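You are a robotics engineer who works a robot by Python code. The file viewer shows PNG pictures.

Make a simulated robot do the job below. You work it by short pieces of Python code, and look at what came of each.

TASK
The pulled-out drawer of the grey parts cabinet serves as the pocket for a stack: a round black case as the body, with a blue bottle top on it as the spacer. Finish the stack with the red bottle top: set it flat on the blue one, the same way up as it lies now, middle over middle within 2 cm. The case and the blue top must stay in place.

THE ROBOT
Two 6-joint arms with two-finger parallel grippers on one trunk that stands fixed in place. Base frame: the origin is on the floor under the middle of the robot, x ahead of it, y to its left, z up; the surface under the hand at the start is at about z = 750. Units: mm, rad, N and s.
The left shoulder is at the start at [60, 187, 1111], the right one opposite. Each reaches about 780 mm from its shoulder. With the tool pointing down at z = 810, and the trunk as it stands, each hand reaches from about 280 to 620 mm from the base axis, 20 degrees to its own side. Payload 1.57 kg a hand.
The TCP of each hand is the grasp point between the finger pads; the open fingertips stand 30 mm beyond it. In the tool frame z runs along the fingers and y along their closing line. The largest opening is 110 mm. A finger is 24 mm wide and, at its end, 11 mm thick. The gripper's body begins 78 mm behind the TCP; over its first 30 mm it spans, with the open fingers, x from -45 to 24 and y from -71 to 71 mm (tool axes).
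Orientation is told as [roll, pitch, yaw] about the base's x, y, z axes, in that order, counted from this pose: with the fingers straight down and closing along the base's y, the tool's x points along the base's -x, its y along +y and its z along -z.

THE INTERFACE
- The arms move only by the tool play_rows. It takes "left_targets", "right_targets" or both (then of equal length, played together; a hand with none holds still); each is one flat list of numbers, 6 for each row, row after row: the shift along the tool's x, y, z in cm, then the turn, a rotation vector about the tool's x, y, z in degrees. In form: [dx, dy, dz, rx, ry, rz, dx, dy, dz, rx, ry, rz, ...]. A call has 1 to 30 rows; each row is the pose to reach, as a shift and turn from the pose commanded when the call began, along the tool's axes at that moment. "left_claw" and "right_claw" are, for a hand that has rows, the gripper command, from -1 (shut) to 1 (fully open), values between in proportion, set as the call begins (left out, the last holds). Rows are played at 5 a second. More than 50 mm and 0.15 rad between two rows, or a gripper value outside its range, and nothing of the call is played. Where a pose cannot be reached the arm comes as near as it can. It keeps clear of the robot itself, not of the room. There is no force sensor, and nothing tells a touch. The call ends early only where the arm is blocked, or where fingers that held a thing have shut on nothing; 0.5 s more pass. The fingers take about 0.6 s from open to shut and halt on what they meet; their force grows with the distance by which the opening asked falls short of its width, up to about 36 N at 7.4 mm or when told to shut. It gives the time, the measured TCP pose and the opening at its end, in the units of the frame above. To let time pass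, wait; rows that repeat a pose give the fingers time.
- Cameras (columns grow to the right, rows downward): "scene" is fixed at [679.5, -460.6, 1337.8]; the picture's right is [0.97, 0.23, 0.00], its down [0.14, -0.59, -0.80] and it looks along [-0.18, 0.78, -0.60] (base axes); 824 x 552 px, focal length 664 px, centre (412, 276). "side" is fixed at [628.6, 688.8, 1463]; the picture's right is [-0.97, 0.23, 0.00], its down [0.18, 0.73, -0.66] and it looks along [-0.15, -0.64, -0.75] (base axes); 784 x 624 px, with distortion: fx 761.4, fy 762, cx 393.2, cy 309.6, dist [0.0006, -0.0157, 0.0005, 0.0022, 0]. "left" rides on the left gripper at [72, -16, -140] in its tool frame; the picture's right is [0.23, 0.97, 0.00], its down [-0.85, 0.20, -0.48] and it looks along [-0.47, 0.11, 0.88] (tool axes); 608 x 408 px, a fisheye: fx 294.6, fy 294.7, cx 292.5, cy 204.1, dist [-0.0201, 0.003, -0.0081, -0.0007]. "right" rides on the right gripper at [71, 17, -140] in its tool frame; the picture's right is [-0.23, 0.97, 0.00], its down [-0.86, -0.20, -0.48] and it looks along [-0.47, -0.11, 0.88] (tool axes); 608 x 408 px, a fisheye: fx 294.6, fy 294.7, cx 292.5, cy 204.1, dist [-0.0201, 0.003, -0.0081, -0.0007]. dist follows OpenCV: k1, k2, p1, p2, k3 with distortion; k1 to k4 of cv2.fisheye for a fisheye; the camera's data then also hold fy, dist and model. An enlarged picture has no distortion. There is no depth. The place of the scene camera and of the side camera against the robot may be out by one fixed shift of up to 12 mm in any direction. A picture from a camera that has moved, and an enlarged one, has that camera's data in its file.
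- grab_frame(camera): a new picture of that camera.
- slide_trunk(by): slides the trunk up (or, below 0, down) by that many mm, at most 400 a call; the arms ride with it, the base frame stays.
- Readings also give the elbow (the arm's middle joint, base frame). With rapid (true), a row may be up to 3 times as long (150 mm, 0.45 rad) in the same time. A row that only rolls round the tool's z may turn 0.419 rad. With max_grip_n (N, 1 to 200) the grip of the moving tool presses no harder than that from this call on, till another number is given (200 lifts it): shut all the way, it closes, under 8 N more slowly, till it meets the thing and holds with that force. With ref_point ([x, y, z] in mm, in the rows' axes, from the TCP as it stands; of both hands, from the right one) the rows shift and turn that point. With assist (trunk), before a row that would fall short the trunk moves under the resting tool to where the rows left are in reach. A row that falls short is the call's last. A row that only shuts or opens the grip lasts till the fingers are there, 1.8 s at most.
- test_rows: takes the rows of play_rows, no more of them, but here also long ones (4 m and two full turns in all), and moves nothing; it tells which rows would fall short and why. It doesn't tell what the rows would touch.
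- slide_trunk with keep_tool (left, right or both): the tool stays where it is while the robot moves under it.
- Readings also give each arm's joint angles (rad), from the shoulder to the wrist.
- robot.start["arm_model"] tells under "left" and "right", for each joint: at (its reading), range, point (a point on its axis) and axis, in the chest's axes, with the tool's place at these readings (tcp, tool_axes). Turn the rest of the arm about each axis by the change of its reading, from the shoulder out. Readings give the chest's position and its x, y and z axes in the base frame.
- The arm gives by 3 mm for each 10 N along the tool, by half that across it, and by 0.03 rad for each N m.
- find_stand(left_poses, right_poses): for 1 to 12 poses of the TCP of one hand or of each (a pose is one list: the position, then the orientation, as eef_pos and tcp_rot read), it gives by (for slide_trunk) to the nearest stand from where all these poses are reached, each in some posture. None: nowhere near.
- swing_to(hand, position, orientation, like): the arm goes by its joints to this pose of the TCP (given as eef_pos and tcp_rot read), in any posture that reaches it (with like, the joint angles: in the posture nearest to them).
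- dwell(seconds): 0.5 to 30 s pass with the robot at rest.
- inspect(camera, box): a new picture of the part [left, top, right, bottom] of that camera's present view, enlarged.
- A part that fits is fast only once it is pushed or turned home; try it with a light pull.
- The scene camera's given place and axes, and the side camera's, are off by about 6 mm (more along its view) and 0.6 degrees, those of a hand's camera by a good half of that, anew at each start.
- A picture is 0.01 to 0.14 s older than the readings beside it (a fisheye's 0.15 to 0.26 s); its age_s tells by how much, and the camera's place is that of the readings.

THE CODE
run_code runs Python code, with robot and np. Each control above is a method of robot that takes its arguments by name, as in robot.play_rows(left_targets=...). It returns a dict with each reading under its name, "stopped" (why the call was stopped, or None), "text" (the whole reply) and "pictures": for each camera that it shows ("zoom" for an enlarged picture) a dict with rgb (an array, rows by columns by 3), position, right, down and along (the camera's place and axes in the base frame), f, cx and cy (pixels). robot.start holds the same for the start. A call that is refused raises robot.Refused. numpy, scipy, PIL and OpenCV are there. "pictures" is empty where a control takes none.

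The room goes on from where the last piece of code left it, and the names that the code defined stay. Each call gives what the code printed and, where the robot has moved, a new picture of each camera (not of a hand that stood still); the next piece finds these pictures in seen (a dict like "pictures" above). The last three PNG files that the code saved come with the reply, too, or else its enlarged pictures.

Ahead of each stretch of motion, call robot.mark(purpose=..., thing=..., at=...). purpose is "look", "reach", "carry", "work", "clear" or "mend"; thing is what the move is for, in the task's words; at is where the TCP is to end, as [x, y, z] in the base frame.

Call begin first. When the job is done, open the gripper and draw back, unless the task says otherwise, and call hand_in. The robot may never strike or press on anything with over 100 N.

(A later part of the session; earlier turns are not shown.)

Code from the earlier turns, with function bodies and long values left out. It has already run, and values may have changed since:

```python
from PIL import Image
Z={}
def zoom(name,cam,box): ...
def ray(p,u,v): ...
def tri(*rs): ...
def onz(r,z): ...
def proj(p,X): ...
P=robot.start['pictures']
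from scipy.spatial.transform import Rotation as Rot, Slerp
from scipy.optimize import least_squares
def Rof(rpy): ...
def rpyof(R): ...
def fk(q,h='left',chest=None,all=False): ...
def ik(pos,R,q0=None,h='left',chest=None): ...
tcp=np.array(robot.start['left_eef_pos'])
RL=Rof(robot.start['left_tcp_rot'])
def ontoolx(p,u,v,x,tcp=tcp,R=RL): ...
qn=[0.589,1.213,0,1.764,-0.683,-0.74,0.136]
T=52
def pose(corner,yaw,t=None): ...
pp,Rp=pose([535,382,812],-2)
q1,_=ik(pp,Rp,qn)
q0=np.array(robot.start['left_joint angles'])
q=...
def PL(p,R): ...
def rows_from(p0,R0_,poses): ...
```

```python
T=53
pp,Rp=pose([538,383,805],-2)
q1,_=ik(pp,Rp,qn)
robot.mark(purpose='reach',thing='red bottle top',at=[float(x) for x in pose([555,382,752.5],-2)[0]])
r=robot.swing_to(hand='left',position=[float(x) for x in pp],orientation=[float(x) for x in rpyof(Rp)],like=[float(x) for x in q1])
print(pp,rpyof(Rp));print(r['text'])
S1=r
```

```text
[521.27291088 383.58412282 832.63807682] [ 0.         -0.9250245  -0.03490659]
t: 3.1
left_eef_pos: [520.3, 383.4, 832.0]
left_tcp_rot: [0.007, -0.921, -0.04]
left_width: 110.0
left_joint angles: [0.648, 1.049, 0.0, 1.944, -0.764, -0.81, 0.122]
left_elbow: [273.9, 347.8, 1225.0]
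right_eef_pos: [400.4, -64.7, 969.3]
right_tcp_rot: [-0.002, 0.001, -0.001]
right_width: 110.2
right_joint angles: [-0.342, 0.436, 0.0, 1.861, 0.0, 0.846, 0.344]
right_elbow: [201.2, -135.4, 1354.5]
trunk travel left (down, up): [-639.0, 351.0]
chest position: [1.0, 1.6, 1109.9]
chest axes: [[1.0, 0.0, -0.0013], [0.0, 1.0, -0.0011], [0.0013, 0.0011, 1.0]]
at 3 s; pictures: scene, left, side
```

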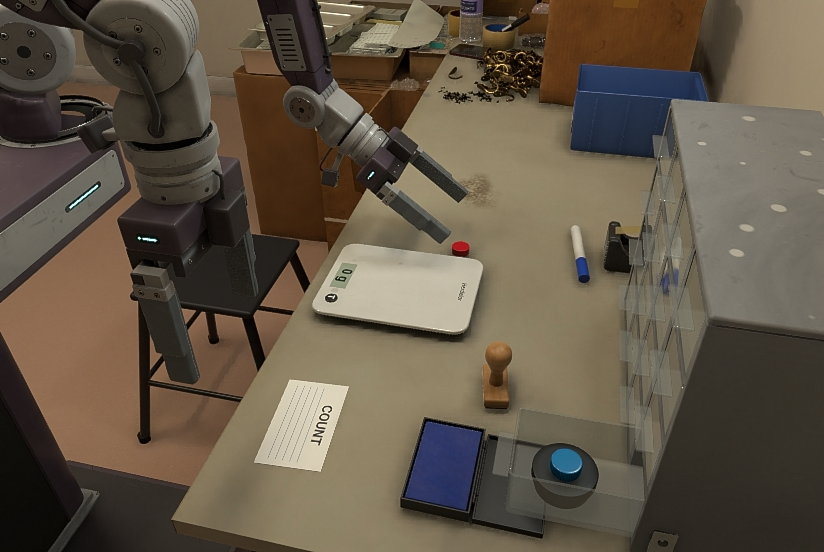

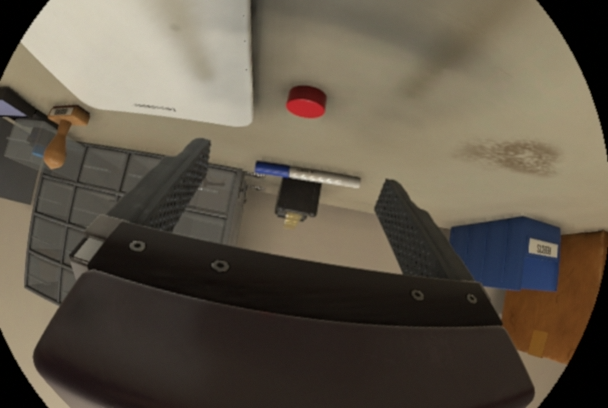

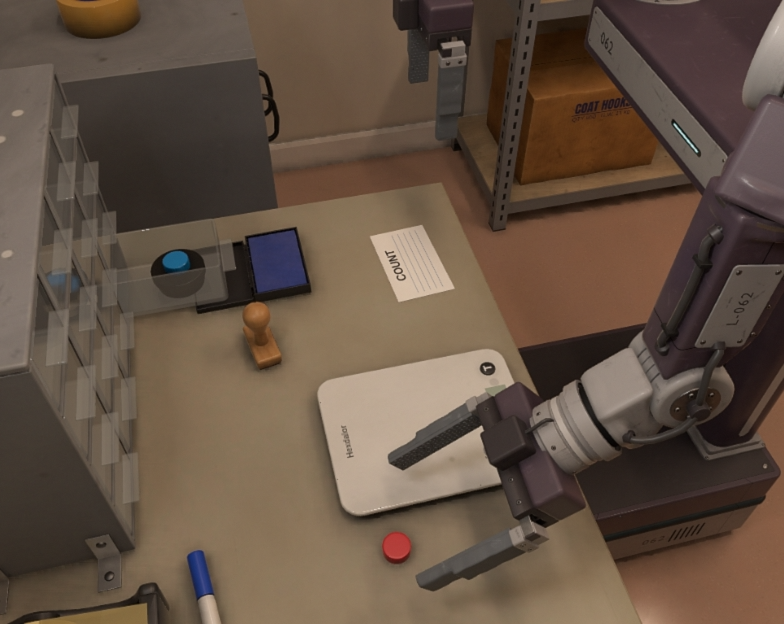

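```python
zoom('sc2','scene',[395,165,515,265])
zoom('si2','side',[330,440,510,600])
zoom('l2','left',[180,60,420,230])
t1=np.array(S1['left_eef_pos']);R1=Rof(S1['left_tcp_rot'])
for zz in ('sc2','si2','l2'):
    for dy in (-65.5,-55,55,65.5):
        print(zz,dy,[proj(Z[zz],t1+R1@[dx,dy,30]).round(0) for dx in (-12,12)])
```

```text
sc2 {'position': array([ 679.5, -460.6, 1337.8]), 'right': array([0.9734, 0.2291, 0.    ]), 'down': array([ 0.1379, -0.586 , -0.7985]), 'along': array([-0.183 ,  0.7772, -0.602 ]), 'f': 3663.4, 'cx': 174.6, 'cy': 612.7, 'age_s': 0.106, 'rgb': (552, 824, 3)}
si2 {'position': array([ 628.6,  688.8, 1463. ]), 'right': array([-0.9722,  0.2341,  0.    ]), 'down': array([ 0.1754,  0.7286, -0.6621]), 'along': array([-0.155 , -0.6437, -0.7494]), 'f': 2996.9, 'cx': 287.3, 'cy': -512.5, 'age_s': 0.099, 'rgb': (630, 784, 3)}
l2 {'position': array([365.6, 373. , 860.1]), 'right': array([-0.1013,  0.979 , -0.1772]), 'down': array([0.1445, 0.1906, 0.971 ]), 'along': array([ 0.9843,  0.0728, -0.1608]), 'f': 635.1, 'cx': 282.1, 'cy': 457.9, 'age_s': 0.233, 'rgb': (608, 608, 3)}
sc2 -65.5 [array([375., 368.]), array([318., 422.])]
sc2 -55 [array([384., 346.]), array([327., 400.])]
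sc2 55 [array([469., 140.]), array([416., 192.])]
sc2 65.5 [array([477., 122.]), array([424., 174.])]
si2 -65.5 [array([247.,  56.]), array([305.,  86.])]
si2 -55 [array([255.,  93.]), array([314., 123.])]
si2 55 [array([353., 529.]), array([415., 551.])]
si2 65.5 [array([364., 576.]), array([426., 597.])]
l2 -65.5 [array([ 49., 388.]), array([ 54., 307.])]
l2 -55 [array([ 86., 396.]), array([ 93., 316.])]
l2 55 [array([446., 471.]), array([475., 401.])]
l2 65.5 [array([478., 478.]), array([509., 408.])]
at 3 s; pictures: sc2.png, si2.png, l2.png
```

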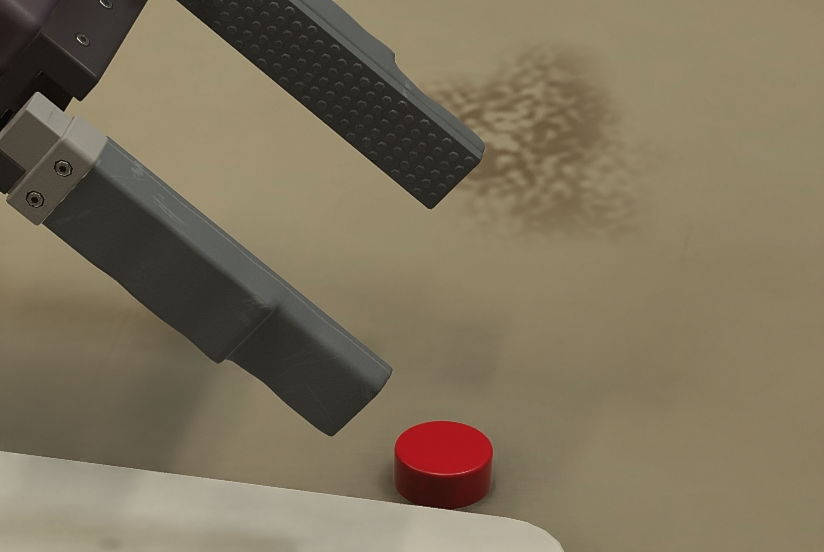

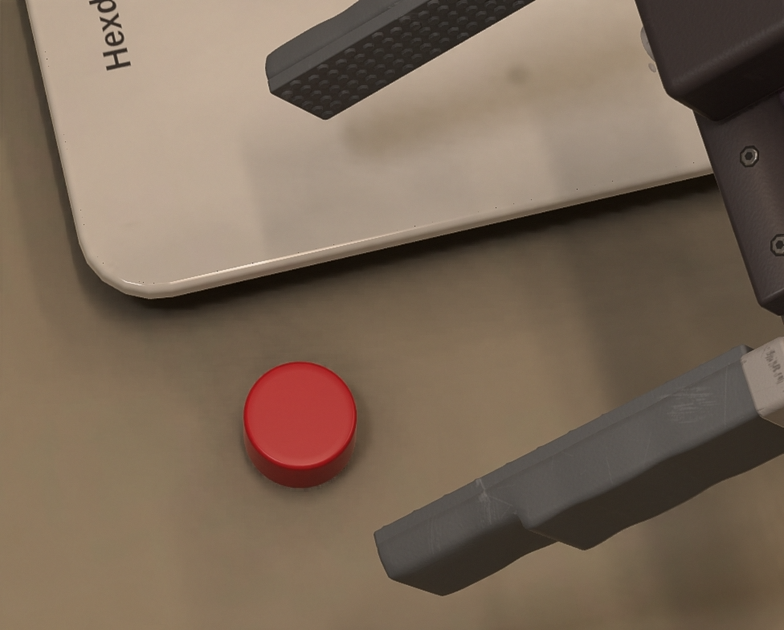

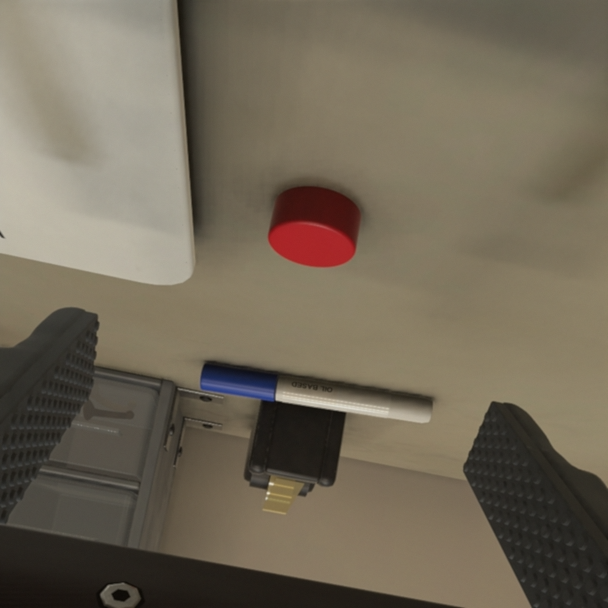

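```python
t0=np.array(robot.start['left_eef_pos']);tr=np.array(robot.start['right_eef_pos']);RR=Rof(robot.start['right_tcp_rot'])
CI={'scene':0,'side':1,'left':2,'right':3}
def adj(p,c):
    q=dict(p);A=np.array([p['right'],p['down'],p['along']]).T
    q['position']=p['position']+A@c[:3];B=A@Rot.from_rotvec(c[3:]).as_matrix()
    q['right'],q['down'],q['along']=B.T;return q
known=[ # cam,pic,uv,tcp,R,toolpoint,sigma mm
('scene','sc2',(482,158),t1,R1,[-12,55,30],.6),('scene','sc2',(431,210),t1,R1,[12,55,30],.6),('scene','sc2',(331,437),t1,R1,[12,-64,30],.8),
('side','si2',(269,90),t1,R1,[-12,-55,30],.6),('side','si2',(326,120),t1,R1,[12,-55,30],.6),('side','si2',(373,533),t1,R1,[-12,55,30],.6),('side','si2',(442,596),t1,R1,[12,64,30],.8),
('left','l2',(493,402),t1,R1,[12,55,30],.4),('left','l2',(463,470),t1,R1,[-12,55,30],.4),('left','l2',(98,315),t1,R1,[12,-55,30],.4),('left','l2',(92,390),t1,R1,[-12,-55,30],.6),
('side','si_lf',(137,246),t0,RL,[-12,-55,30],1),('side','si_lf',(217,233),t0,RL,[12,-55,30],1),
('scene','sc_rf',(488,326),tr,RR,[-12,55,30],1.2),('side','si_arm',(69,208),tr,RR,[-12,-55,30],1.2),('side','si_arm',(111,202),tr,RR,[12,-55,30],1.2),
]
Z['scene0']=P['scene'];Z['side0']=P['side'];Z['left0']=P['left'];Z['right0']=P['right']
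free={'red':[('scene','sc_red',(378.5,245)),('side','si_red',(372,336)),('left','l_red',(302,313)),('right','r_red',(364,560)),('left','l2',(312,243))],
'T':[('scene','sc_rf',(657,326)),('side','si_lf',(102,591)),('left','l_full',(178,201.5)),('right','r_red',(242,470))],
'blue':[('scene','sc_stack',(401,245)),('side','si_stack',(371,291))],
'd1':[('scene','sc_stack',(240,63)),('side','si_stack',(586,320))],
'd2':[('scene','sc_stack',(203,289)),('side','si_stack',(555,93))],
'c1':[('scene','scene0',(289,379)),('side','side0',(454,288)),('left','left0',(138,75)),('right','r_red',(103,496))],
'c2':[('scene','scene0',(349,386)),('side','side0',(398,301)),('left','left0',(137,127))],
'c3':[('scene','scene0',(321,471)),('side','side0',(370,235)),('left','left0',(75,124)),('right','r_red',(18,581))],
'c4':[('scene','scene0',(254,462)),('side','side0',(421,226)),('left','left0',(74,78)),('right','r_red',(2,528))],
}
def solve():
    names=list(free)
    x0=np.r_[np.zeros(24),0,np.concatenate([tri(*[ray(Z[p],*uv) for c,p,uv in free[n]])[0] for n in names])]
    def f(x):
        C=x[:24].reshape(4,6);res=[]
        for i in range(4):
            s=1 if i<2 else .6
            res+=list(C[i,:3]/(7*s))+list(C[i,3:]/(0.008*s))
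        res.append(x[24]/1.0)
        for c,p,uv,t,R,tp,sg in known:
            tp=np.array(tp,float);tp[1]+=np.sign(tp[1])*x[24]
            o,d=ray(adj(Z[p],C[CI[c]]),*uv);res+=list(np.cross(t+R@tp-o,d)/sg)
        for k,n in enumerate(names):
            X=x[25+3*k:28+3*k]
            for c,p,uv in free[n]:
                o,d=ray(adj(Z[p],C[CI[c]]),*uv);res+=list(np.cross(X-o,d)/(1.5 if p.endswith('0') else (.9 if c in('left','right') else .4)))
        return np.array(res)
    s=least_squares(f,x0,x_scale=np.r_[np.tile([1,1,1,.002,.002,.002],4),np.ones(len(x0)-24)])
    C=s.x[:24].reshape(4,6);print(C.round(4),s.x[24],'rms',np.sqrt(np.mean(s.fun**2)),np.abs(s.fun).max())
    X={n:s.x[25+3*k:28+3*k] for k,n in enumerate(names)}
    for n in X: print(n,X[n].round(1))
    return C,X
C,X=solve()
A=lambda c,p: adj(Z[p],C[CI[c]])
for z in (762,766):
    print(onz(ray(A('side','si_red'),170,153),z),onz(ray(A('side','si_red'),780,14),z),onz(ray(A('left','l2'),193,255),z),onz(ray(A('left','l2'),178,5),z))
from PIL import ImageDraw
def overlay(c,p,circles,name):
    im=Image.fromarray(Z[p]['rgb']).copy();d=ImageDraw.Draw(im);q=A(c,p)
    for cen,rad in circles:
        for a in np.linspace(0,2*np.pi,60):
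            u,v=proj(q,np.array(cen)+rad*np.array([np.cos(a),np.sin(a),0]));d.ellipse([u-.7,v-.7,u+.7,v+.7],fill=(0,255,0))
    im.save(name)
overlay('scene','sc_red',[(X['red'],13.8),(X['red']-[0,0,12],13.8)],'o1.png')
overlay('left','l2',[(X['red'],13.8),(X['red']-[0,0,12],13.8)],'o2.png')
```

```text
[[ 3.54370e+00 -4.15360e+00 -1.05722e+01  0.00000e+00 -7.50000e-03
  -1.30000e-03]
 [-7.56570e+00 -5.72900e-01 -2.01100e-01 -4.00000e-04  6.50000e-03
   3.30000e-03]
 [-3.48010e+00 -2.12900e-01  3.92600e+00 -9.00000e-04  7.00000e-04
  -3.00000e-04]
 [-2.79480e+00  1.52600e-01 -5.62130e+00  1.00000e-04  1.00000e-04
   5.00000e-03]] 0.7455643293178977 rms 0.4623123832498962 1.9050496918331326
red [554.8 381.4 761.9]
T [404.  204.6 769.5]
blue [734.2 -23.7 800.8]
d1 [681.2  18.4 818.8]
d2 [680.7 -66.3 819.5]
c1 [398.4  60.5 752.5]
c2 [473.9  66.  752.8]
c3 [482.4 -59.7 753.6]
c4 [407.7 -64.9 751.6]
[579.5 342.8 762. ] [474.4 342.8 762. ] [579.1 342.5 762. ] [476.6 343.4 762. ]
[579.8 344.8 766. ] [475.3 344.7 766. ] [570.6 343.6 766. ] [472.2 344.4 766. ]
at 3 s; pictures: o1.png, o2.png
```

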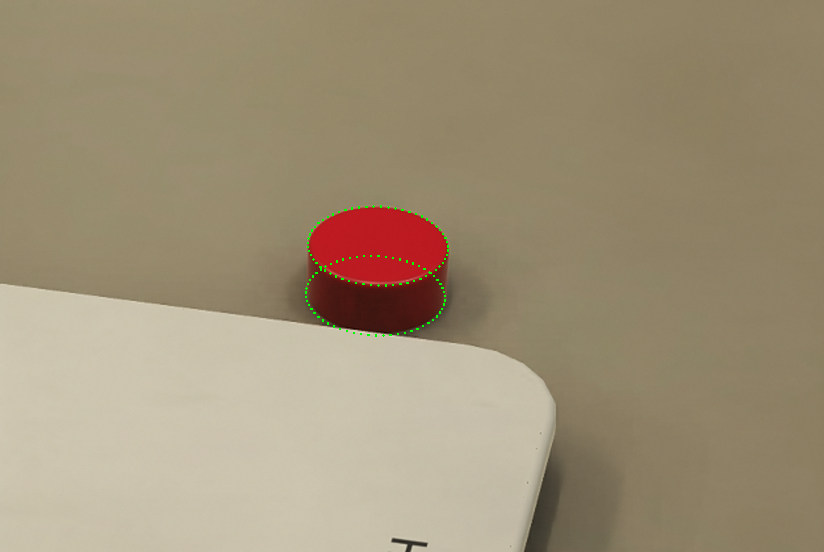

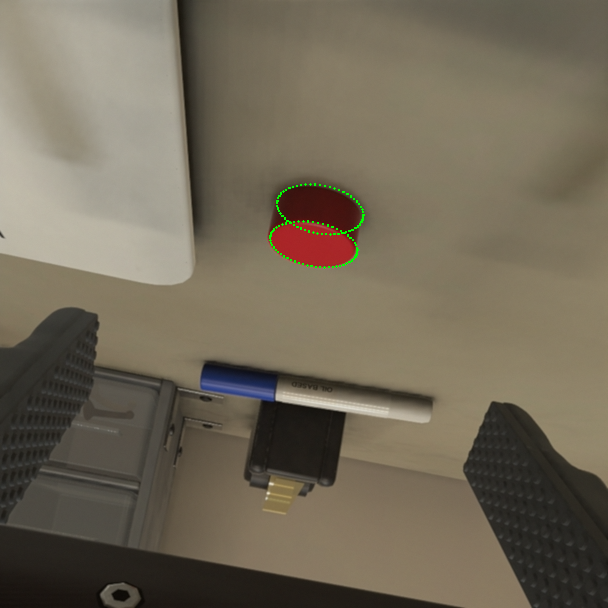

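```python
pg,Rg=pose([555.8,381.4,752.6],-2)
ss=[0.08,0.2,0.36,0.53,0.7,0.85,0.95,1.0]
poses=[(t1+(pg-t1)*s,Rp) for s in ss]
rows=rows_from(t1,Rp,poses)
print(robot.test_rows(left_targets=rows)['text'])
robot.mark(purpose='reach',thing='red bottle top',at=[float(x) for x in pg])
S2=robot.play_rows(left_targets=rows,left_claw=40/55-1)
print(pg);print(S2['text'])
zoom('sc3','scene',[410,195,510,275])
zoom('si3','side',[335,490,465,594])
zoom('l3','left',[230,110,370,220])
```

```text
every row is in reach
[539.07291088 381.98412282 780.23807682]
t: 5.2
left_eef_pos: [539.6, 382.2, 781.8]
left_tcp_rot: [-0.008, -0.925, -0.031]
left_width: 40.0
left_joint angles: [0.618, 1.237, 0.0, 1.768, -0.73, -0.82, 0.119]
left_elbow: [290.1, 347.8, 1173.3]
right_eef_pos: [400.4, -64.7, 969.4]
right_tcp_rot: [-0.002, 0.001, -0.001]
right_width: 110.2
right_joint angles: [-0.342, 0.436, 0.0, 1.861, 0.0, 0.846, 0.344]
right_elbow: [201.2, -135.4, 1354.5]
left joints allow a turn about the tool's z of: [3.142, -2.793]
trunk travel left (down, up): [-639.0, 351.0]
chest position: [1.0, 1.6, 1109.9]
chest axes: [[1.0, 0.0, -0.0014], [0.0, 1.0, -0.0011], [0.0014, 0.0011, 1.0]]
sc3 {'position': array([ 679.5, -460.6, 1337.8]), 'right': array([0.9734, 0.2291, 0.    ]), 'down': array([ 0.1379, -0.586 , -0.7985]), 'along': array([-0.183 ,  0.7772, -0.602 ]), 'f': 4579.2, 'cx': 80.8, 'cy': 558.9, 'age_s': 0.108, 'rgb': (552, 824, 3)}
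si3 {'position': array([ 628.6,  688.8, 1463. ]), 'right': array([-0.9722,  0.2341,  0.    ]), 'down': array([ 0.1754,  0.7286, -0.6621]), 'along': array([-0.155 , -0.6437, -0.7494]), 'f': 4588.4, 'cx': 352.0, 'cy': -1084.3, 'age_s': 0.1, 'rgb': (630, 784, 3)}
l3 {'position': array([384.3, 372.7, 810.1]), 'right': array([-0.1011,  0.9776, -0.1845]), 'down': array([0.1407, 0.1976, 0.9701]), 'along': array([ 0.9849,  0.0721, -0.1576]), 'f': 1205.6, 'cx': 269.9, 'cy': 475.5, 'age_s': 0.235, 'rgb': (608, 608, 3)}
at 5 s; pictures: scene, left, side, sc3.png, si3.png, l3.png
```

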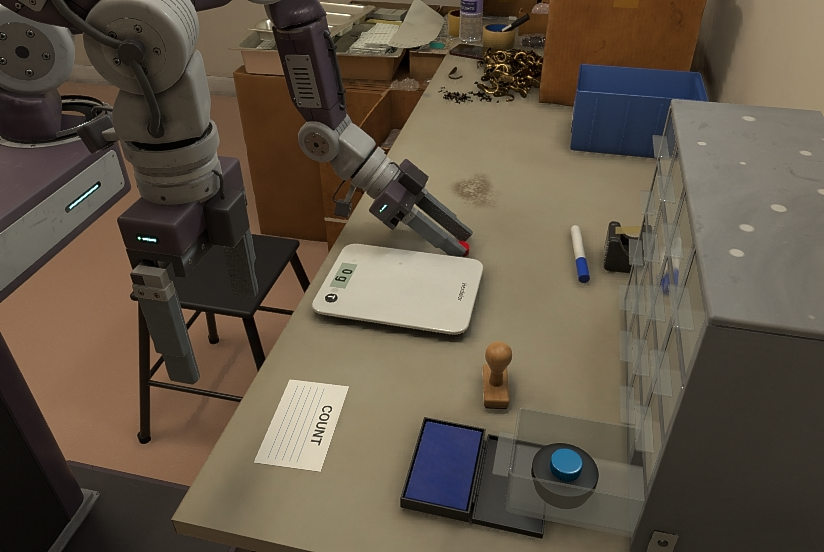

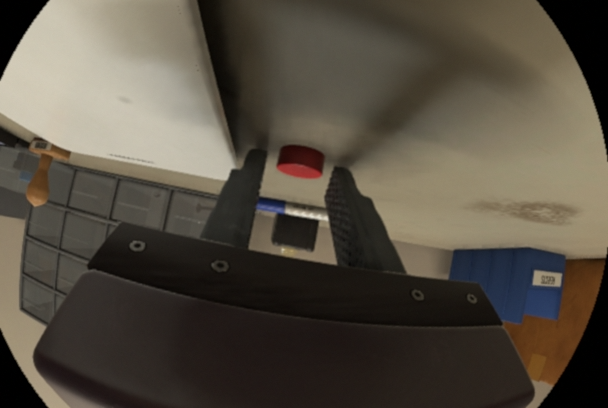

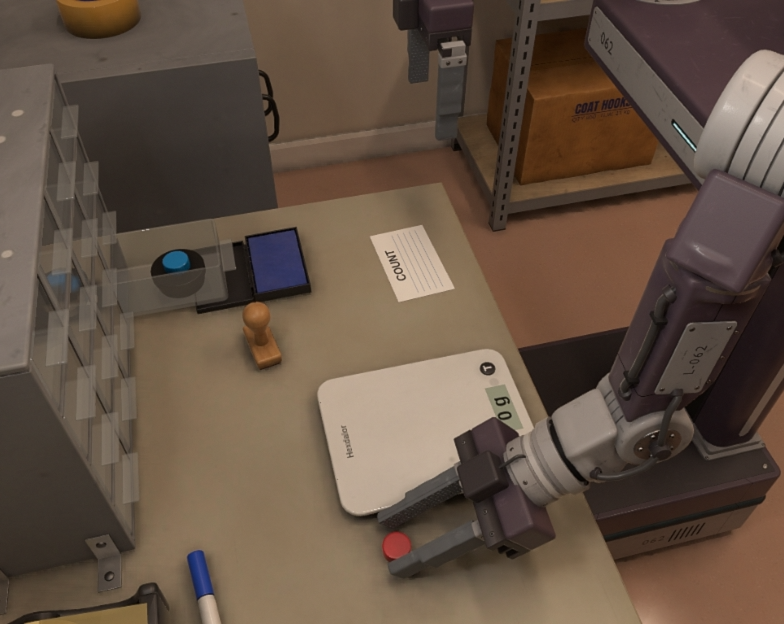

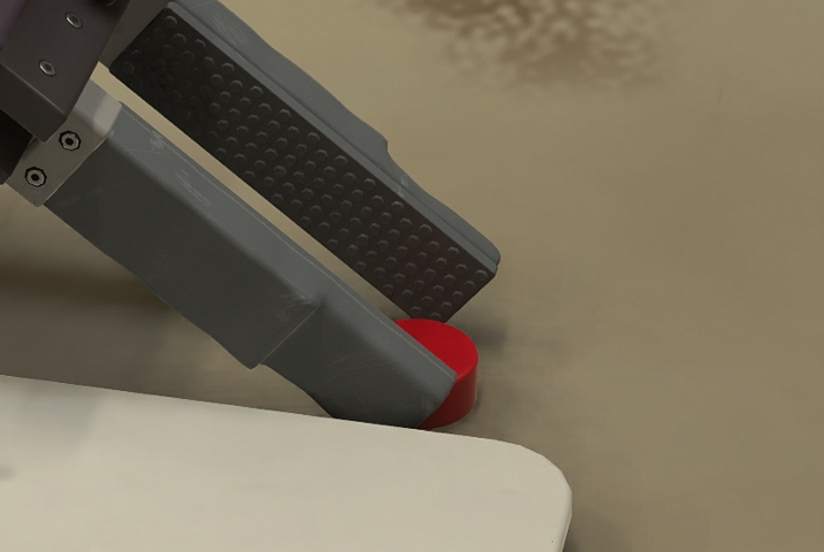

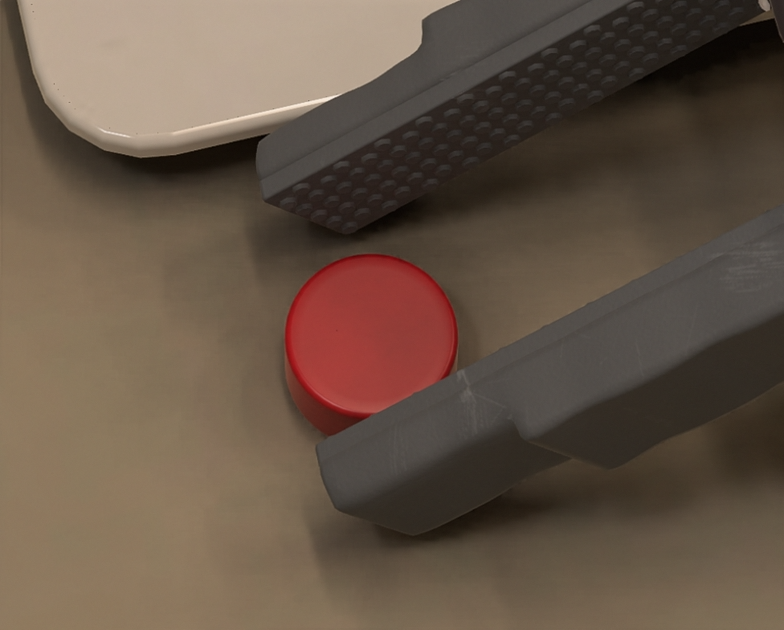

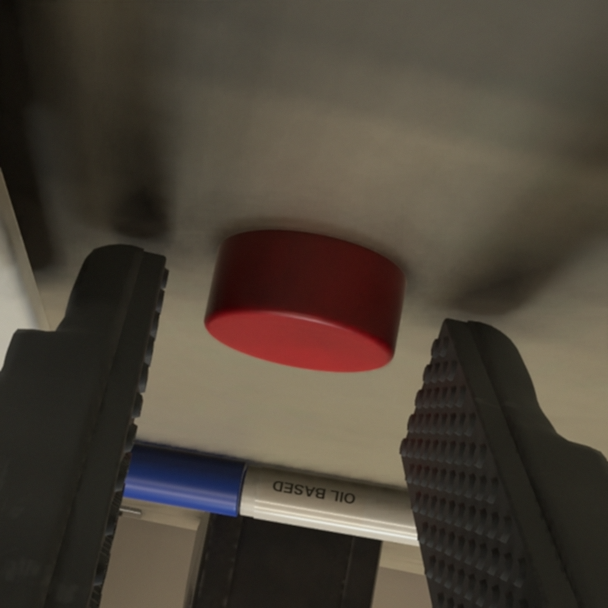

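```python
print('-y lower',tri(ray(A('side','si3'),347,235),ray(A('left','l3'),166,256)))
print('+y upper',tri(ray(A('scene','sc3'),494,275),ray(A('side','si3'),316,445),ray(A('left','l3'),402,456)))
print('+y lower outer',tri(ray(A('side','si3'),415,536),ray(A('left','l3'),505,328)))
print('red',tri(ray(A('side','si3'),372,336),ray(A('left','l3'),300,339),ray(A('scene','sc_red'),378.5,245)))
t2=np.array(S2['left_eef_pos']);R2=Rof(S2['left_tcp_rot'])
print(t2+R2@[12,-20,30],t2+R2@[-12,20,30])
```

```text
-y lower (array([553.9, 361.2, 755.8]), [0.3, 0.3])
+y upper (array([568.8, 401.6, 773.3]), [1.1, 0.2, 1.1])
+y lower outer (array([555.6, 411.8, 755. ]), [0.1, 0.1])
red (array([555. , 381.9, 762.6]), [0.2, 0.8, 0.7])
[555.57276403 361.45559929 754.25838334] [571.50504931 400.97948726 773.23269664]
at 5 s; pictures: none, as the robot has not moved
```

```python
pg2=t2+[1.5,0.2,-1.6]
robot.mark(purpose='reach',thing='red bottle top',at=[float(x) for x in pg2])
S3=robot.play_rows(left_targets=rows_from(t2,Rp,[(pg2,Rp)]*4),left_claw=-1,max_grip_n=15)
print(S3['text'])
zoom('sc4','scene',[410,195,510,275])
zoom('si4','side',[335,490,465,594])
zoom('l4','left',[230,110,370,220])
```

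```text
t: 6.5
left_eef_pos: [541.3, 383.9, 778.4]
left_tcp_rot: [-0.003, -0.924, -0.035]
left_width: 27.4
left_joint angles: [0.614, 1.244, 0.0, 1.754, -0.73, -0.815, 0.12]
left_elbow: [291.5, 349.4, 1170.1]
right_eef_pos: [400.3, -64.8, 969.4]
right_tcp_rot: [-0.002, 0.001, -0.001]
right_width: 110.2
right_joint angles: [-0.342, 0.436, 0.0, 1.861, 0.0, 0.846, 0.344]
right_elbow: [201.2, -135.4, 1354.5]
left joints allow a turn about the tool's z of: [3.142, -2.793]
trunk travel left (down, up): [-639.0, 351.0]
chest position: [1.0, 1.4, 1109.9]
chest axes: [[1.0, 0.0, -0.0013], [0.0, 1.0, -0.0009], [0.0013, 0.0009, 1.0]]
sc4 {'position': array([ 679.5, -460.6, 1337.8]), 'right': array([0.9734, 0.2291, 0.    ]), 'down': array([ 0.1379, -0.586 , -0.7985]), 'along': array([-0.183 ,  0.7772, -0.602 ]), 'f': 4579.2, 'cx': 80.8, 'cy': 558.9, 'age_s': 0.103, 'rgb': (552, 824, 3)}
si4 {'position': array([ 628.6,  688.8, 1463. ]), 'right': array([-0.9722,  0.2341,  0.    ]), 'down': array([ 0.1754,  0.7286, -0.6621]), 'along': array([-0.155 , -0.6437, -0.7494]), 'f': 4588.4, 'cx': 352.0, 'cy': -1084.3, 'age_s': 0.129, 'rgb': (630, 784, 3)}
l4 {'position': array([385.4, 372.4, 807.3]), 'right': array([-0.101 ,  0.978 , -0.1821]), 'down': array([0.141 , 0.1953, 0.9705]), 'along': array([ 0.9848,  0.0723, -0.1576]), 'f': 1205.6, 'cx': 269.9, 'cy': 475.5, 'age_s': 0.23, 'rgb': (608, 608, 3)}
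at 7 s; pictures: scene, left, side, sc4.png, si4.png, l4.png
```

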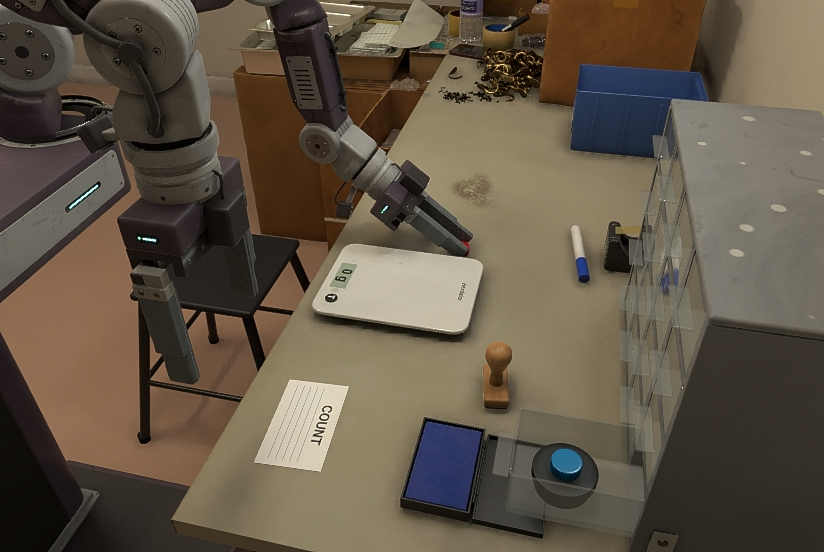

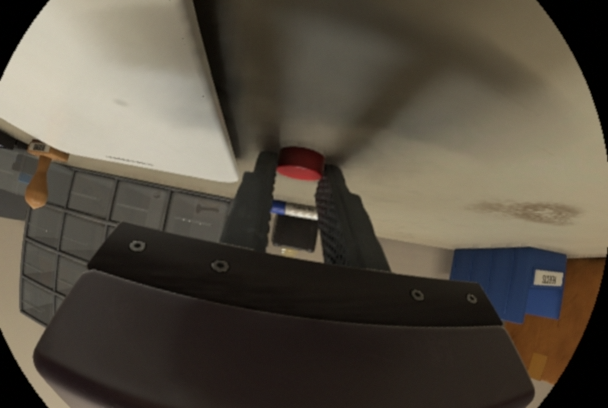

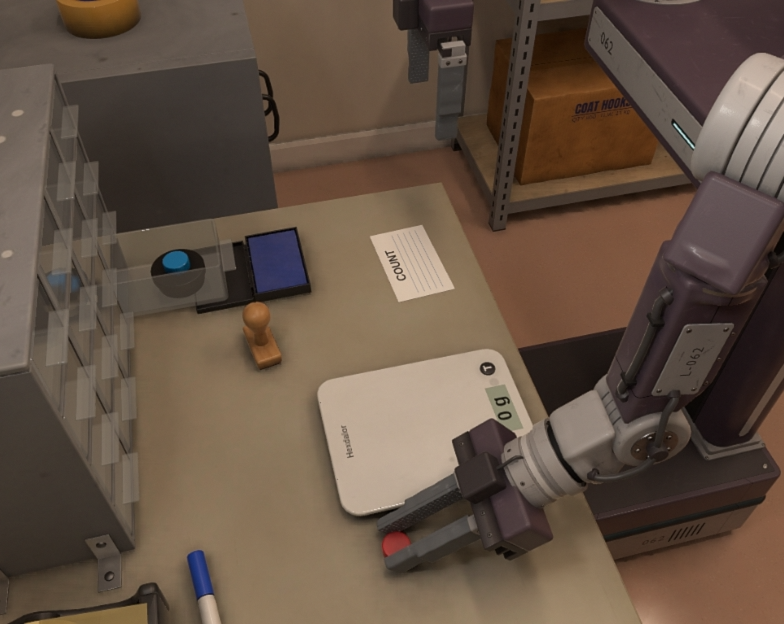

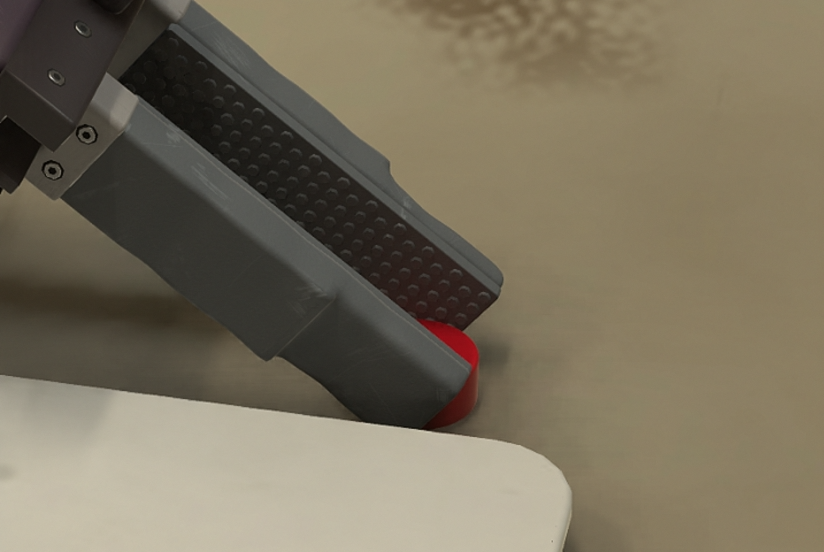

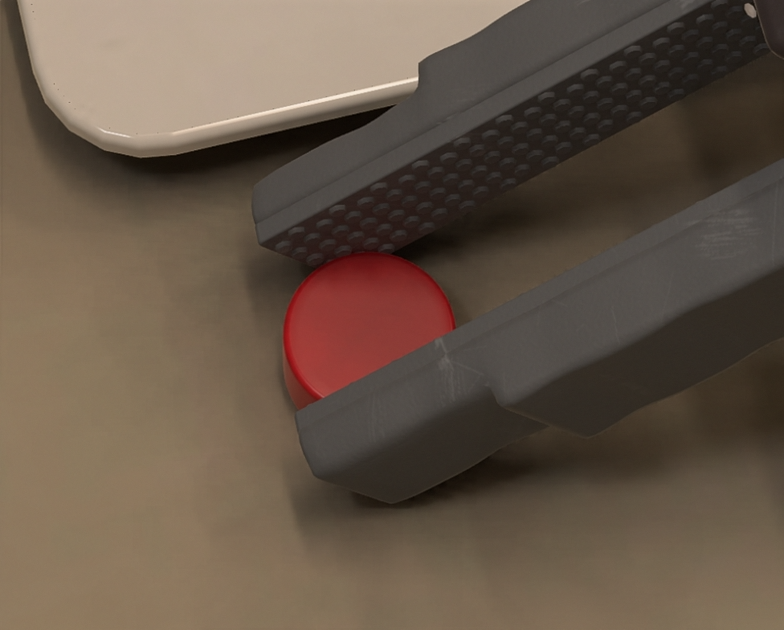

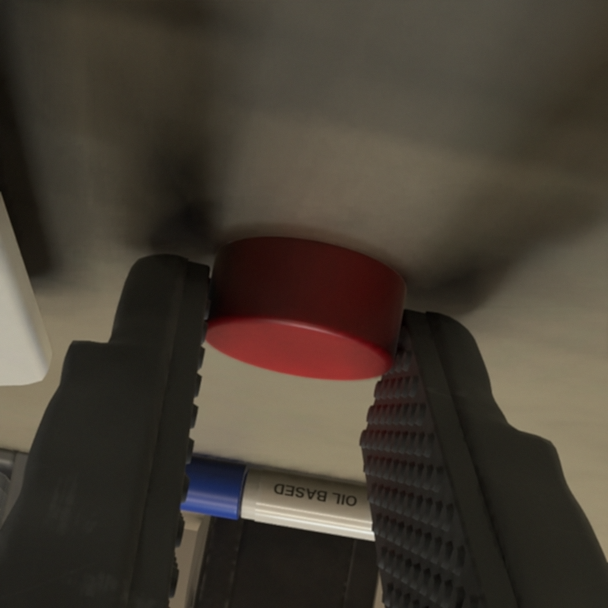

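```python
cmd=pp+(pg-t1)+(pg2-t2);Rc=Rp.copy()
cap0=np.array([555.3,381.4,750.7]);off=Rc.T@(cap0-cmd);print(cmd,off)
def cpose(c,yaw):
    R=Rof(np.radians([0,-T,yaw]));return np.array(c,float)-R@off,R
YAW=-21
B=[cap0,cap0+[0,0,160],np.array([690,15,892.]),np.array([733,-23,828.])]
u=np.linspace(0,1,400)[:,None]
cur=(1-u)**3*B[0]+3*u*(1-u)**2*B[1]+3*u*u*(1-u)*B[2]+u**3*B[3]
L=np.r_[0,np.cumsum(np.linalg.norm(np.diff(cur,axis=0),axis=1))]
N=24;tt=np.arange(1,N+1)/N;s=(3*tt**2-2*tt**3)*L[-1]
pts=np.array([np.interp(s,L,cur[:,i]) for i in range(3)]).T
poses=[];q=S3['left_joint angles']
for c in pts:
    yaw=-2+(YAW+2)*(cap0[1]-c[1])/(cap0[1]-B[3][1])
    poses.append(cpose(c,yaw));q,e=ik(*poses[-1],q);print(c.round(),round(yaw,1),q,e)
rows=rows_from(cmd,Rc,poses)
print(robot.test_rows(left_targets=rows+rows_from(cmd,Rc,[cpose([734.2,-23.7,800],YAW)]))['text'])
```

```text
[541.54582176 382.36824565 779.27615363] [14.52916624 -0.48764192 28.20242913]
[555. 381. 753.] -2.0 [ 0.61   1.239  0.     1.753 -0.726 -0.809  0.124] 0.0
[555. 381. 761.] -2.0 [ 0.609  1.214  0.     1.771 -0.729 -0.804  0.13 ] 0.0
[556. 379. 772.] -2.1 [ 0.604  1.175  0.     1.8   -0.732 -0.796  0.139] 0.0
[558. 374. 787.] -2.3 [ 0.592  1.125  0.     1.835 -0.732 -0.784  0.152] 0.0
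[562. 365. 804.] -2.8 [ 0.567  1.069  0.     1.873 -0.726 -0.768  0.165] 0.0
[567. 350. 820.] -3.5 [ 0.53   1.014  0.     1.908 -0.71  -0.749  0.179] 0.0
[574. 331. 835.] -4.4 [ 0.479  0.964  0.     1.935 -0.685 -0.727  0.191] 0.0
[583. 308. 847.] -5.4 [ 0.419  0.925  0.     1.952 -0.652 -0.703  0.201] 0.0
[593. 283. 857.] -6.6 [ 0.351  0.895  0.     1.955 -0.613 -0.674  0.208] 0.0
[603. 255. 864.] -7.9 [ 0.279  0.877  0.     1.945 -0.57  -0.642  0.214] 0.0
[615. 227. 870.] -9.3 [ 0.205  0.87   0.     1.921 -0.526 -0.607  0.218] 0.0
[627. 197. 873.] -10.7 [ 0.133  0.873  0.     1.882 -0.484 -0.568  0.221] 0.0
[638. 168. 875.] -12.0 [ 0.064  0.887  0.     1.83  -0.445 -0.525  0.224] 0.0
[651. 139. 875.] -13.4 [-0.     0.911  0.     1.765 -0.411 -0.481  0.227] 0.0
[662. 111. 873.] -14.7 [-0.058  0.943  0.     1.688 -0.384 -0.433  0.231] 0.0
[674.  84. 870.] -16.0 [-0.11   0.983  0.     1.602 -0.365 -0.385  0.239] 0.0
[685.  60. 866.] -17.1 [-0.154  1.03   0.     1.507 -0.358 -0.335  0.252] 0.0
[696.  38. 861.] -18.1 [-0.191  1.082  0.     1.406 -0.364 -0.285  0.275] 0.0
[706.  18. 855.] -19.1 [-0.221  1.137  0.     1.301 -0.39  -0.236  0.313] 0.0
[715.   2. 848.] -19.8 [-0.244  1.194  0.     1.197 -0.443 -0.19   0.375] 0.0
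[722. -10. 841.] -20.4 [-0.26   1.25   0.     1.098 -0.535 -0.15   0.472] 0.0
[728. -18. 835.] -20.7 [-0.27   1.299  0.     1.013 -0.668 -0.119  0.609] 0.0
[732. -22. 830.] -20.9 [-0.274  1.334  0.     0.954 -0.807 -0.101  0.75 ] 0.0
[733. -23. 828.] -21.0 [-0.276  1.347  0.     0.933 -0.87  -0.095  0.813] 0.0
every row is in reach
at 7 s; pictures: scene, side
```

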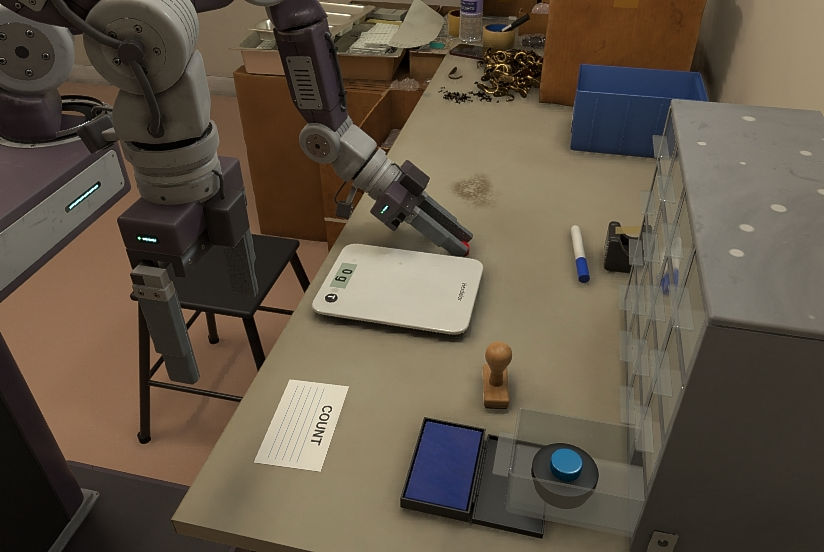

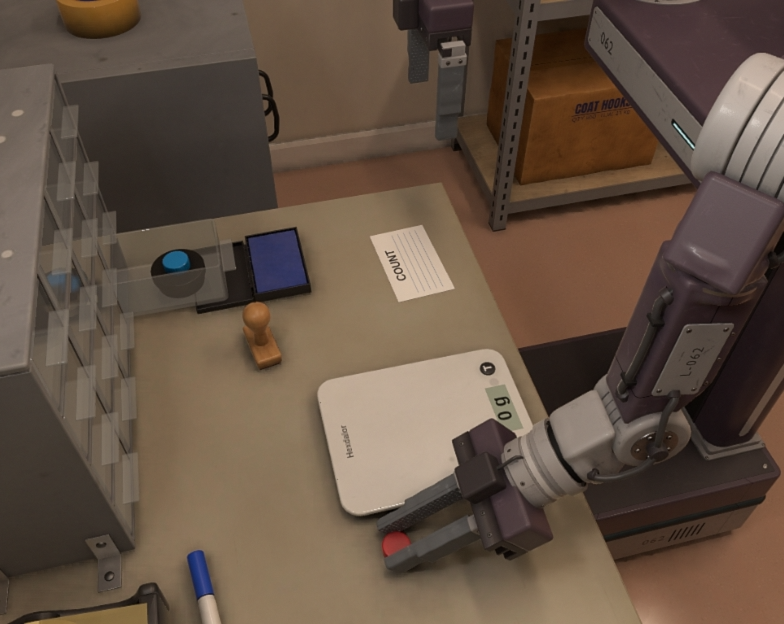

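```python
robot.mark(purpose='carry',thing='red bottle top',at=[float(x) for x in cpose([734.2,-23.7,800.8],YAW)[0]])
S4=robot.play_rows(left_targets=rows)
cmd,Rc=poses[-1]
print(cmd,rpyof(Rc));print(S4['text'])
zoom('sc5','scene',[490,385,650,515])
zoom('si5','side',[110,195,250,307])
zoom('l5','left',[220,80,380,210])
```

```text
[720.31039893 -17.60658333 856.57615363] [ 0.         -0.9250245  -0.36651914]
t: 12.4
left_eef_pos: [721.1, -19.1, 855.3]
left_tcp_rot: [-0.001, -0.926, -0.361]
left_width: 27.4
left_joint angles: [-0.279, 1.337, 0.0, 0.953, -0.73, -0.099, 0.679]
left_elbow: [337.2, 109.9, 1142.2]
right_eef_pos: [402.4, -66.8, 970.8]
right_tcp_rot: [0.0, 0.001, -0.001]
right_width: 110.2
right_joint angles: [-0.344, 0.435, 0.0, 1.862, -0.002, 0.845, 0.344]
right_elbow: [201.2, -135.4, 1354.5]
left joints allow a turn about the tool's z of: [3.84, -2.443]
trunk travel left (down, up): [-639.0, 351.0]
chest position: [3.3, -0.5, 1110.4]
chest axes: [[1.0, 0.0, -0.0019], [0.0, 1.0, 0.0001], [0.0019, -0.0001, 1.0]]
sc5 {'position': array([ 679.5, -460.6, 1337.8]), 'right': array([0.9734, 0.2291, 0.    ]), 'down': array([ 0.1379, -0.586 , -0.7985]), 'along': array([-0.183 ,  0.7772, -0.602 ]), 'f': 2818.0, 'cx': -258.9, 'cy': -462.8, 'age_s': 0.096, 'rgb': (552, 824, 3)}
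si5 {'position': array([ 628.6,  688.8, 1463. ]), 'right': array([-0.9722,  0.2341,  0.    ]), 'down': array([ 0.1754,  0.7286, -0.6621]), 'along': array([-0.155 , -0.6437, -0.7494]), 'f': 4241.4, 'cx': 1582.4, 'cy': 641.8, 'age_s': 0.122, 'rgb': (630, 784, 3)}
l5 {'position': array([570.,  22., 884.]), 'right': array([ 0.2167,  0.9588, -0.1839]), 'down': array([0.1966, 0.1416, 0.9702]), 'along': array([ 0.9562, -0.2465, -0.1578]), 'f': 1017.6, 'cx': 273.6, 'cy': 530.4, 'age_s': 0.256, 'rgb': (608, 608, 3)}
at 12 s; pictures: scene, left, side, sc5.png, si5.png, l5.png
```

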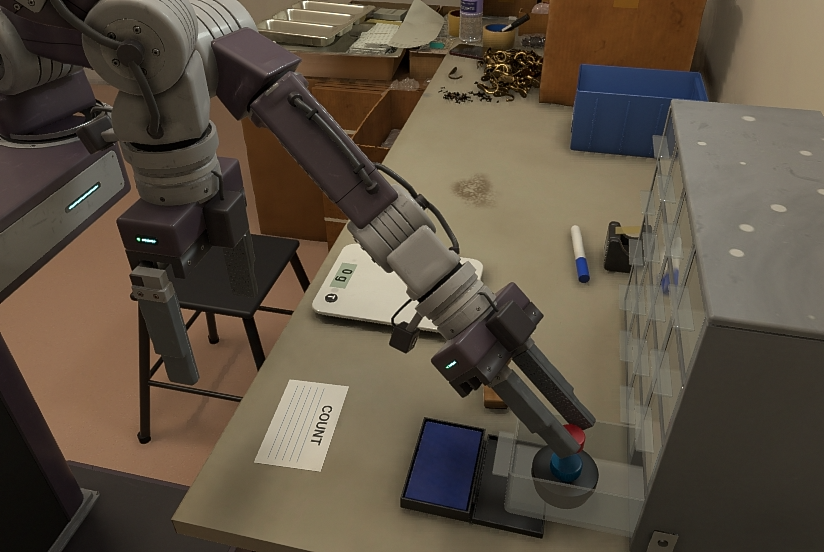

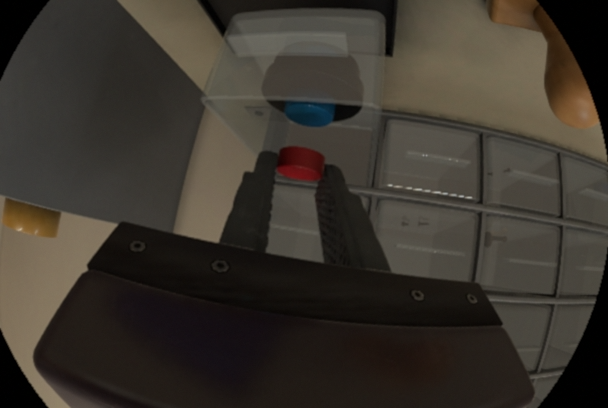

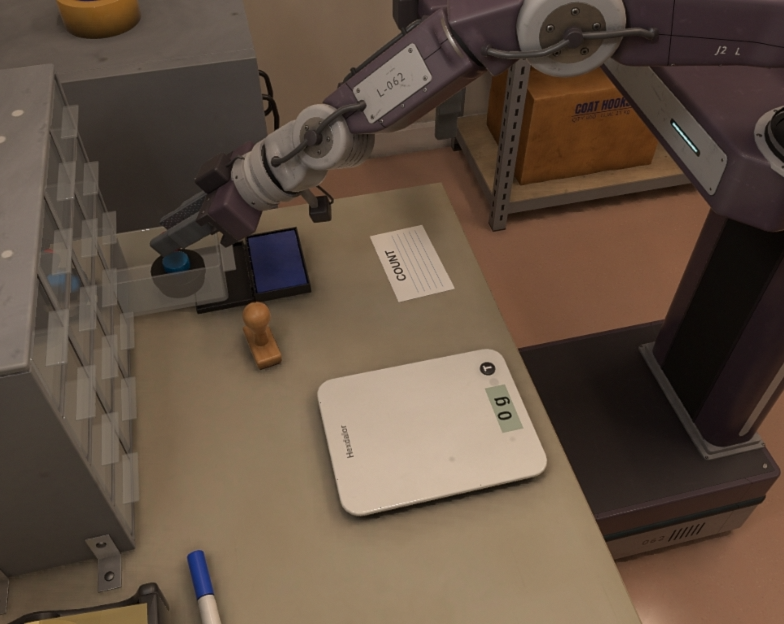

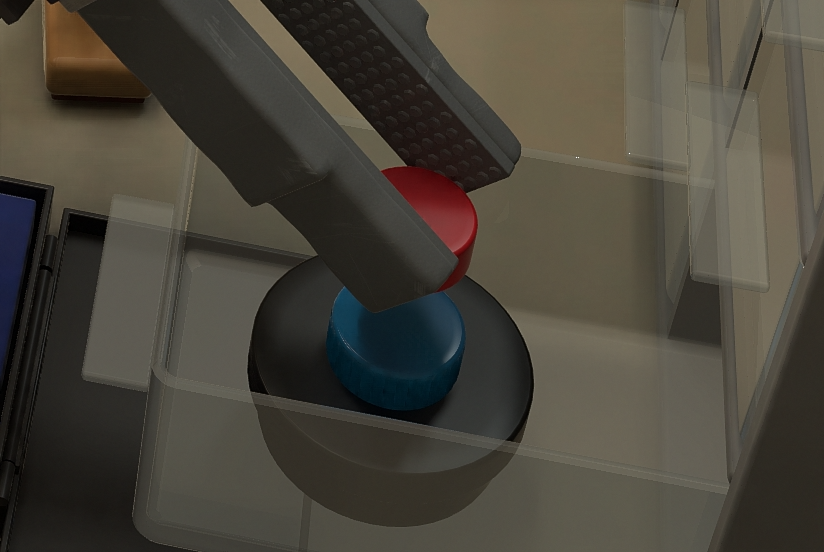

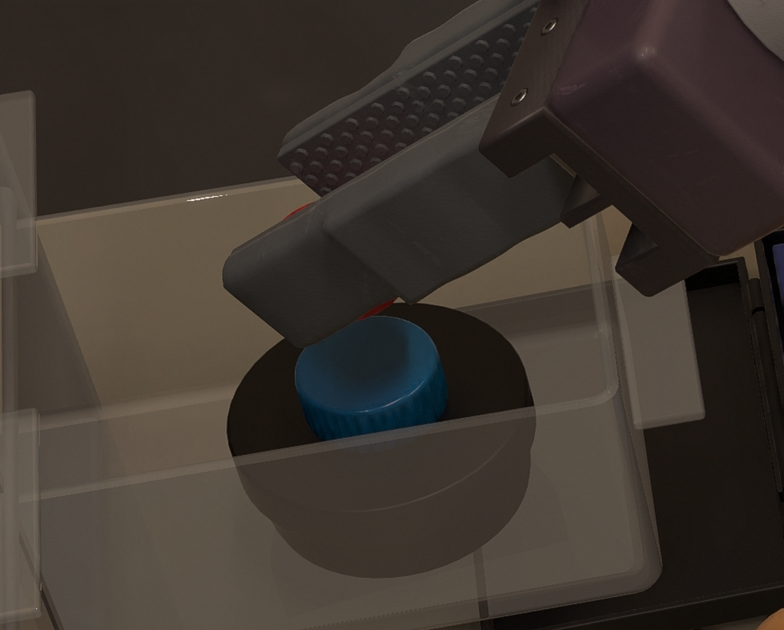

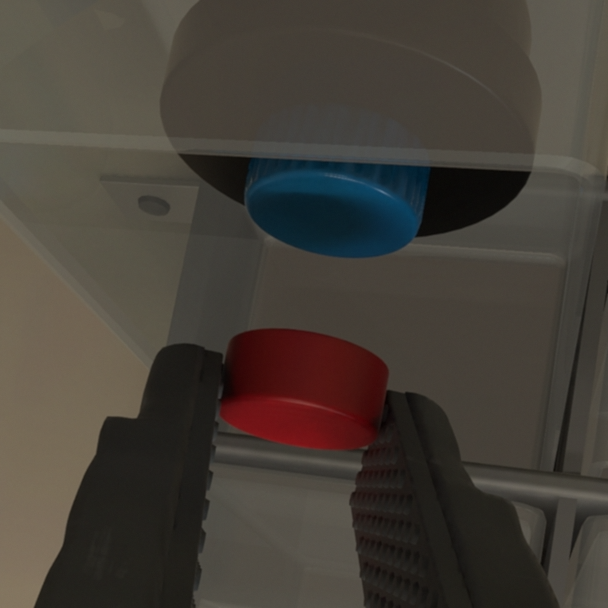

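```python
def fitcircle(obs,x0,rad=None):
    def f(x):
        res=[]
        for c,p,uvs in obs:
            q=A(c,p);r_=x[3] if rad is None else rad
            a=np.linspace(0,2*np.pi,1440);cp=np.array([proj(q,x[:3]+r_*np.array([np.cos(t),np.sin(t),0])) for t in a[::4]])
            for uv in uvs:
                d=np.linalg.norm(cp-uv,axis=1);i=d.argmin();tg=cp[(i+1)%len(cp)]-cp[i-1];tg/=np.linalg.norm(tg)
                e=np.array(uv)-cp[i];res.append(e[0]*tg[1]-e[1]*tg[0])
        return res
    s=least_squares(f,x0,diff_step=1e-5);return s.x.round(1),round(float(np.std(s.fun)),2)
print('blue',fitcircle([('scene','sc5',[(330,315),(465,330),(400,378),(445,366),(350,361),(446,292)]),('left','l5',[(245,200),(421,226),(335,174),(345,257),(280,239),(395,198)]),('side','si5',[(296,372),(440,360),(370,316),(365,414)])],[734,-24,801,15]))
print('red',fitcircle([('scene','sc5',[(412,166),(477,218),(455,180),(385,170),(462,251)]),('left','l5',[(220,413),(378,436),(300,400),(320,450),(260,439),(350,413)])],[733,-23,839,13.8]))
print('blue',tri(ray(A('scene','sc5'),397.5,323),ray(A('left','l5'),333,214)))
print('red',tri(ray(A('scene','sc5'),414,214),ray(A('left','l5'),299,423)))
print('finger +y upper',tri(ray(A('scene','sc5'),511,175),ray(A('left','l5'),351,500)))
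print('finger +y lower outer',tri(ray(A('side','si5'),300,349),ray(A('left','l5'),438,399)))
print('drawer corner',tri(ray(A('side','si5'),617,398),ray(A('left','l5'),604,176)))
t4=np.array(S4['left_eef_pos']);R4=Rof(S4['left_tcp_rot']);print('by reading',t4+R4@off+[0,0,11.4])
print('cap in hand before/after',[(np.array(uv)-[Z[p]['cx'],Z[p]['cy']])/Z[p]['f'] for p,uv in (('l4',(300,348)),('l5',(299,423)),('l4',(275,237)),('l5',(278,329)))])
```

```text
blue (array([733.9, -23.9, 801.3,  15.5]), 1.95)
red (array([733.1, -22.7, 839.2,  13.6]), 1.51)
blue (array([733.9, -23.7, 800.7]), [0.1, 0.1])
red (array([732.6, -22.7, 838.8]), [0.3, 0.3])
finger +y upper (array([752.3, -14.7, 847.1]), [0.6, 0.6])
finger +y lower outer (array([743.8,  -1.8, 828.8]), [0.2, 0.2])
drawer corner (array([680.7,  19.8, 821. ]), [0.5, 0.5])
by reading [733.83491127 -24.45938565 838.13760347]
cap in hand before/after [array([ 0.02496682, -0.10575647]), array([ 0.02496069, -0.10554245]), array([ 0.00423026, -0.19782681]), array([ 0.0043239 , -0.19791667])]
at 12 s; pictures: none, as the robot has not moved
```

```python
d=np.array([1.0,-1.2,-26.6])
ss=[0.15,0.38,0.6,0.78,0.9,0.97,1.0]
poses=[(cmd+d*[min(1,2*s),min(1,2*s),s],Rc) for s in ss]
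rows=rows_from(cmd,Rc,poses)
robot.mark(purpose='carry',thing='red bottle top',at=[float(x) for x in poses[-1][0]])
S5=robot.play_rows(left_targets=rows)
cmd,Rc=poses[-1]
print(cmd);print(S5['text'])
zoom('sc6','scene',[505,400,635,505])
zoom('si6','side',[110,195,250,307])
zoom('l6','left',[230,110,370,220])
```

```text
[721.31039893 -18.80658333 829.97615363]
t: 13.9
left_eef_pos: [721.2, -19.6, 829.2]
left_tcp_rot: [-0.001, -0.926, -0.361]
left_width: 27.4
left_joint angles: [-0.279, 1.426, 0.0, 0.867, -0.716, -0.103, 0.663]
left_elbow: [336.8, 111.1, 1120.7]
right_eef_pos: [402.3, -66.8, 970.8]
right_tcp_rot: [0.0, 0.001, -0.001]
right_width: 110.2
right_joint angles: [-0.344, 0.435, 0.0, 1.862, -0.002, 0.845, 0.344]
right_elbow: [201.2, -135.4, 1354.5]
left joints allow a turn about the tool's z of: [3.84, -2.443]
trunk travel left (down, up): [-639.0, 351.0]
chest position: [3.3, -0.6, 1110.4]
chest axes: [[1.0, 0.0, -0.0019], [0.0, 1.0, 0.0001], [0.0019, -0.0001, 1.0]]
sc6 {'position': array([ 679.5, -460.6, 1337.8]), 'right': array([0.9734, 0.2291, 0.    ]), 'down': array([ 0.1379, -0.586 , -0.7985]), 'along': array([-0.183 ,  0.7772, -0.602 ]), 'f': 3488.9, 'cx': -418.6, 'cy': -651.9, 'age_s': 0.107, 'rgb': (552, 824, 3)}
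si6 {'position': array([ 628.6,  688.8, 1463. ]), 'right': array([-0.9722,  0.2341,  0.    ]), 'down': array([ 0.1754,  0.7286, -0.6621]), 'along': array([-0.155 , -0.6437, -0.7494]), 'f': 4241.4, 'cx': 1582.4, 'cy': 641.8, 'age_s': 0.099, 'rgb': (630, 784, 3)}
l6 {'position': array([571.6,  21.6, 857.8]), 'right': array([ 0.2179,  0.959 , -0.1815]), 'down': array([0.1953, 0.1394, 0.9708]), 'along': array([ 0.9562, -0.247 , -0.1569]), 'f': 1205.6, 'cx': 269.9, 'cy': 475.5, 'age_s': 0.233, 'rgb': (608, 608, 3)}
at 14 s; pictures: scene, left, side, sc6.png, si6.png, l6.png
```

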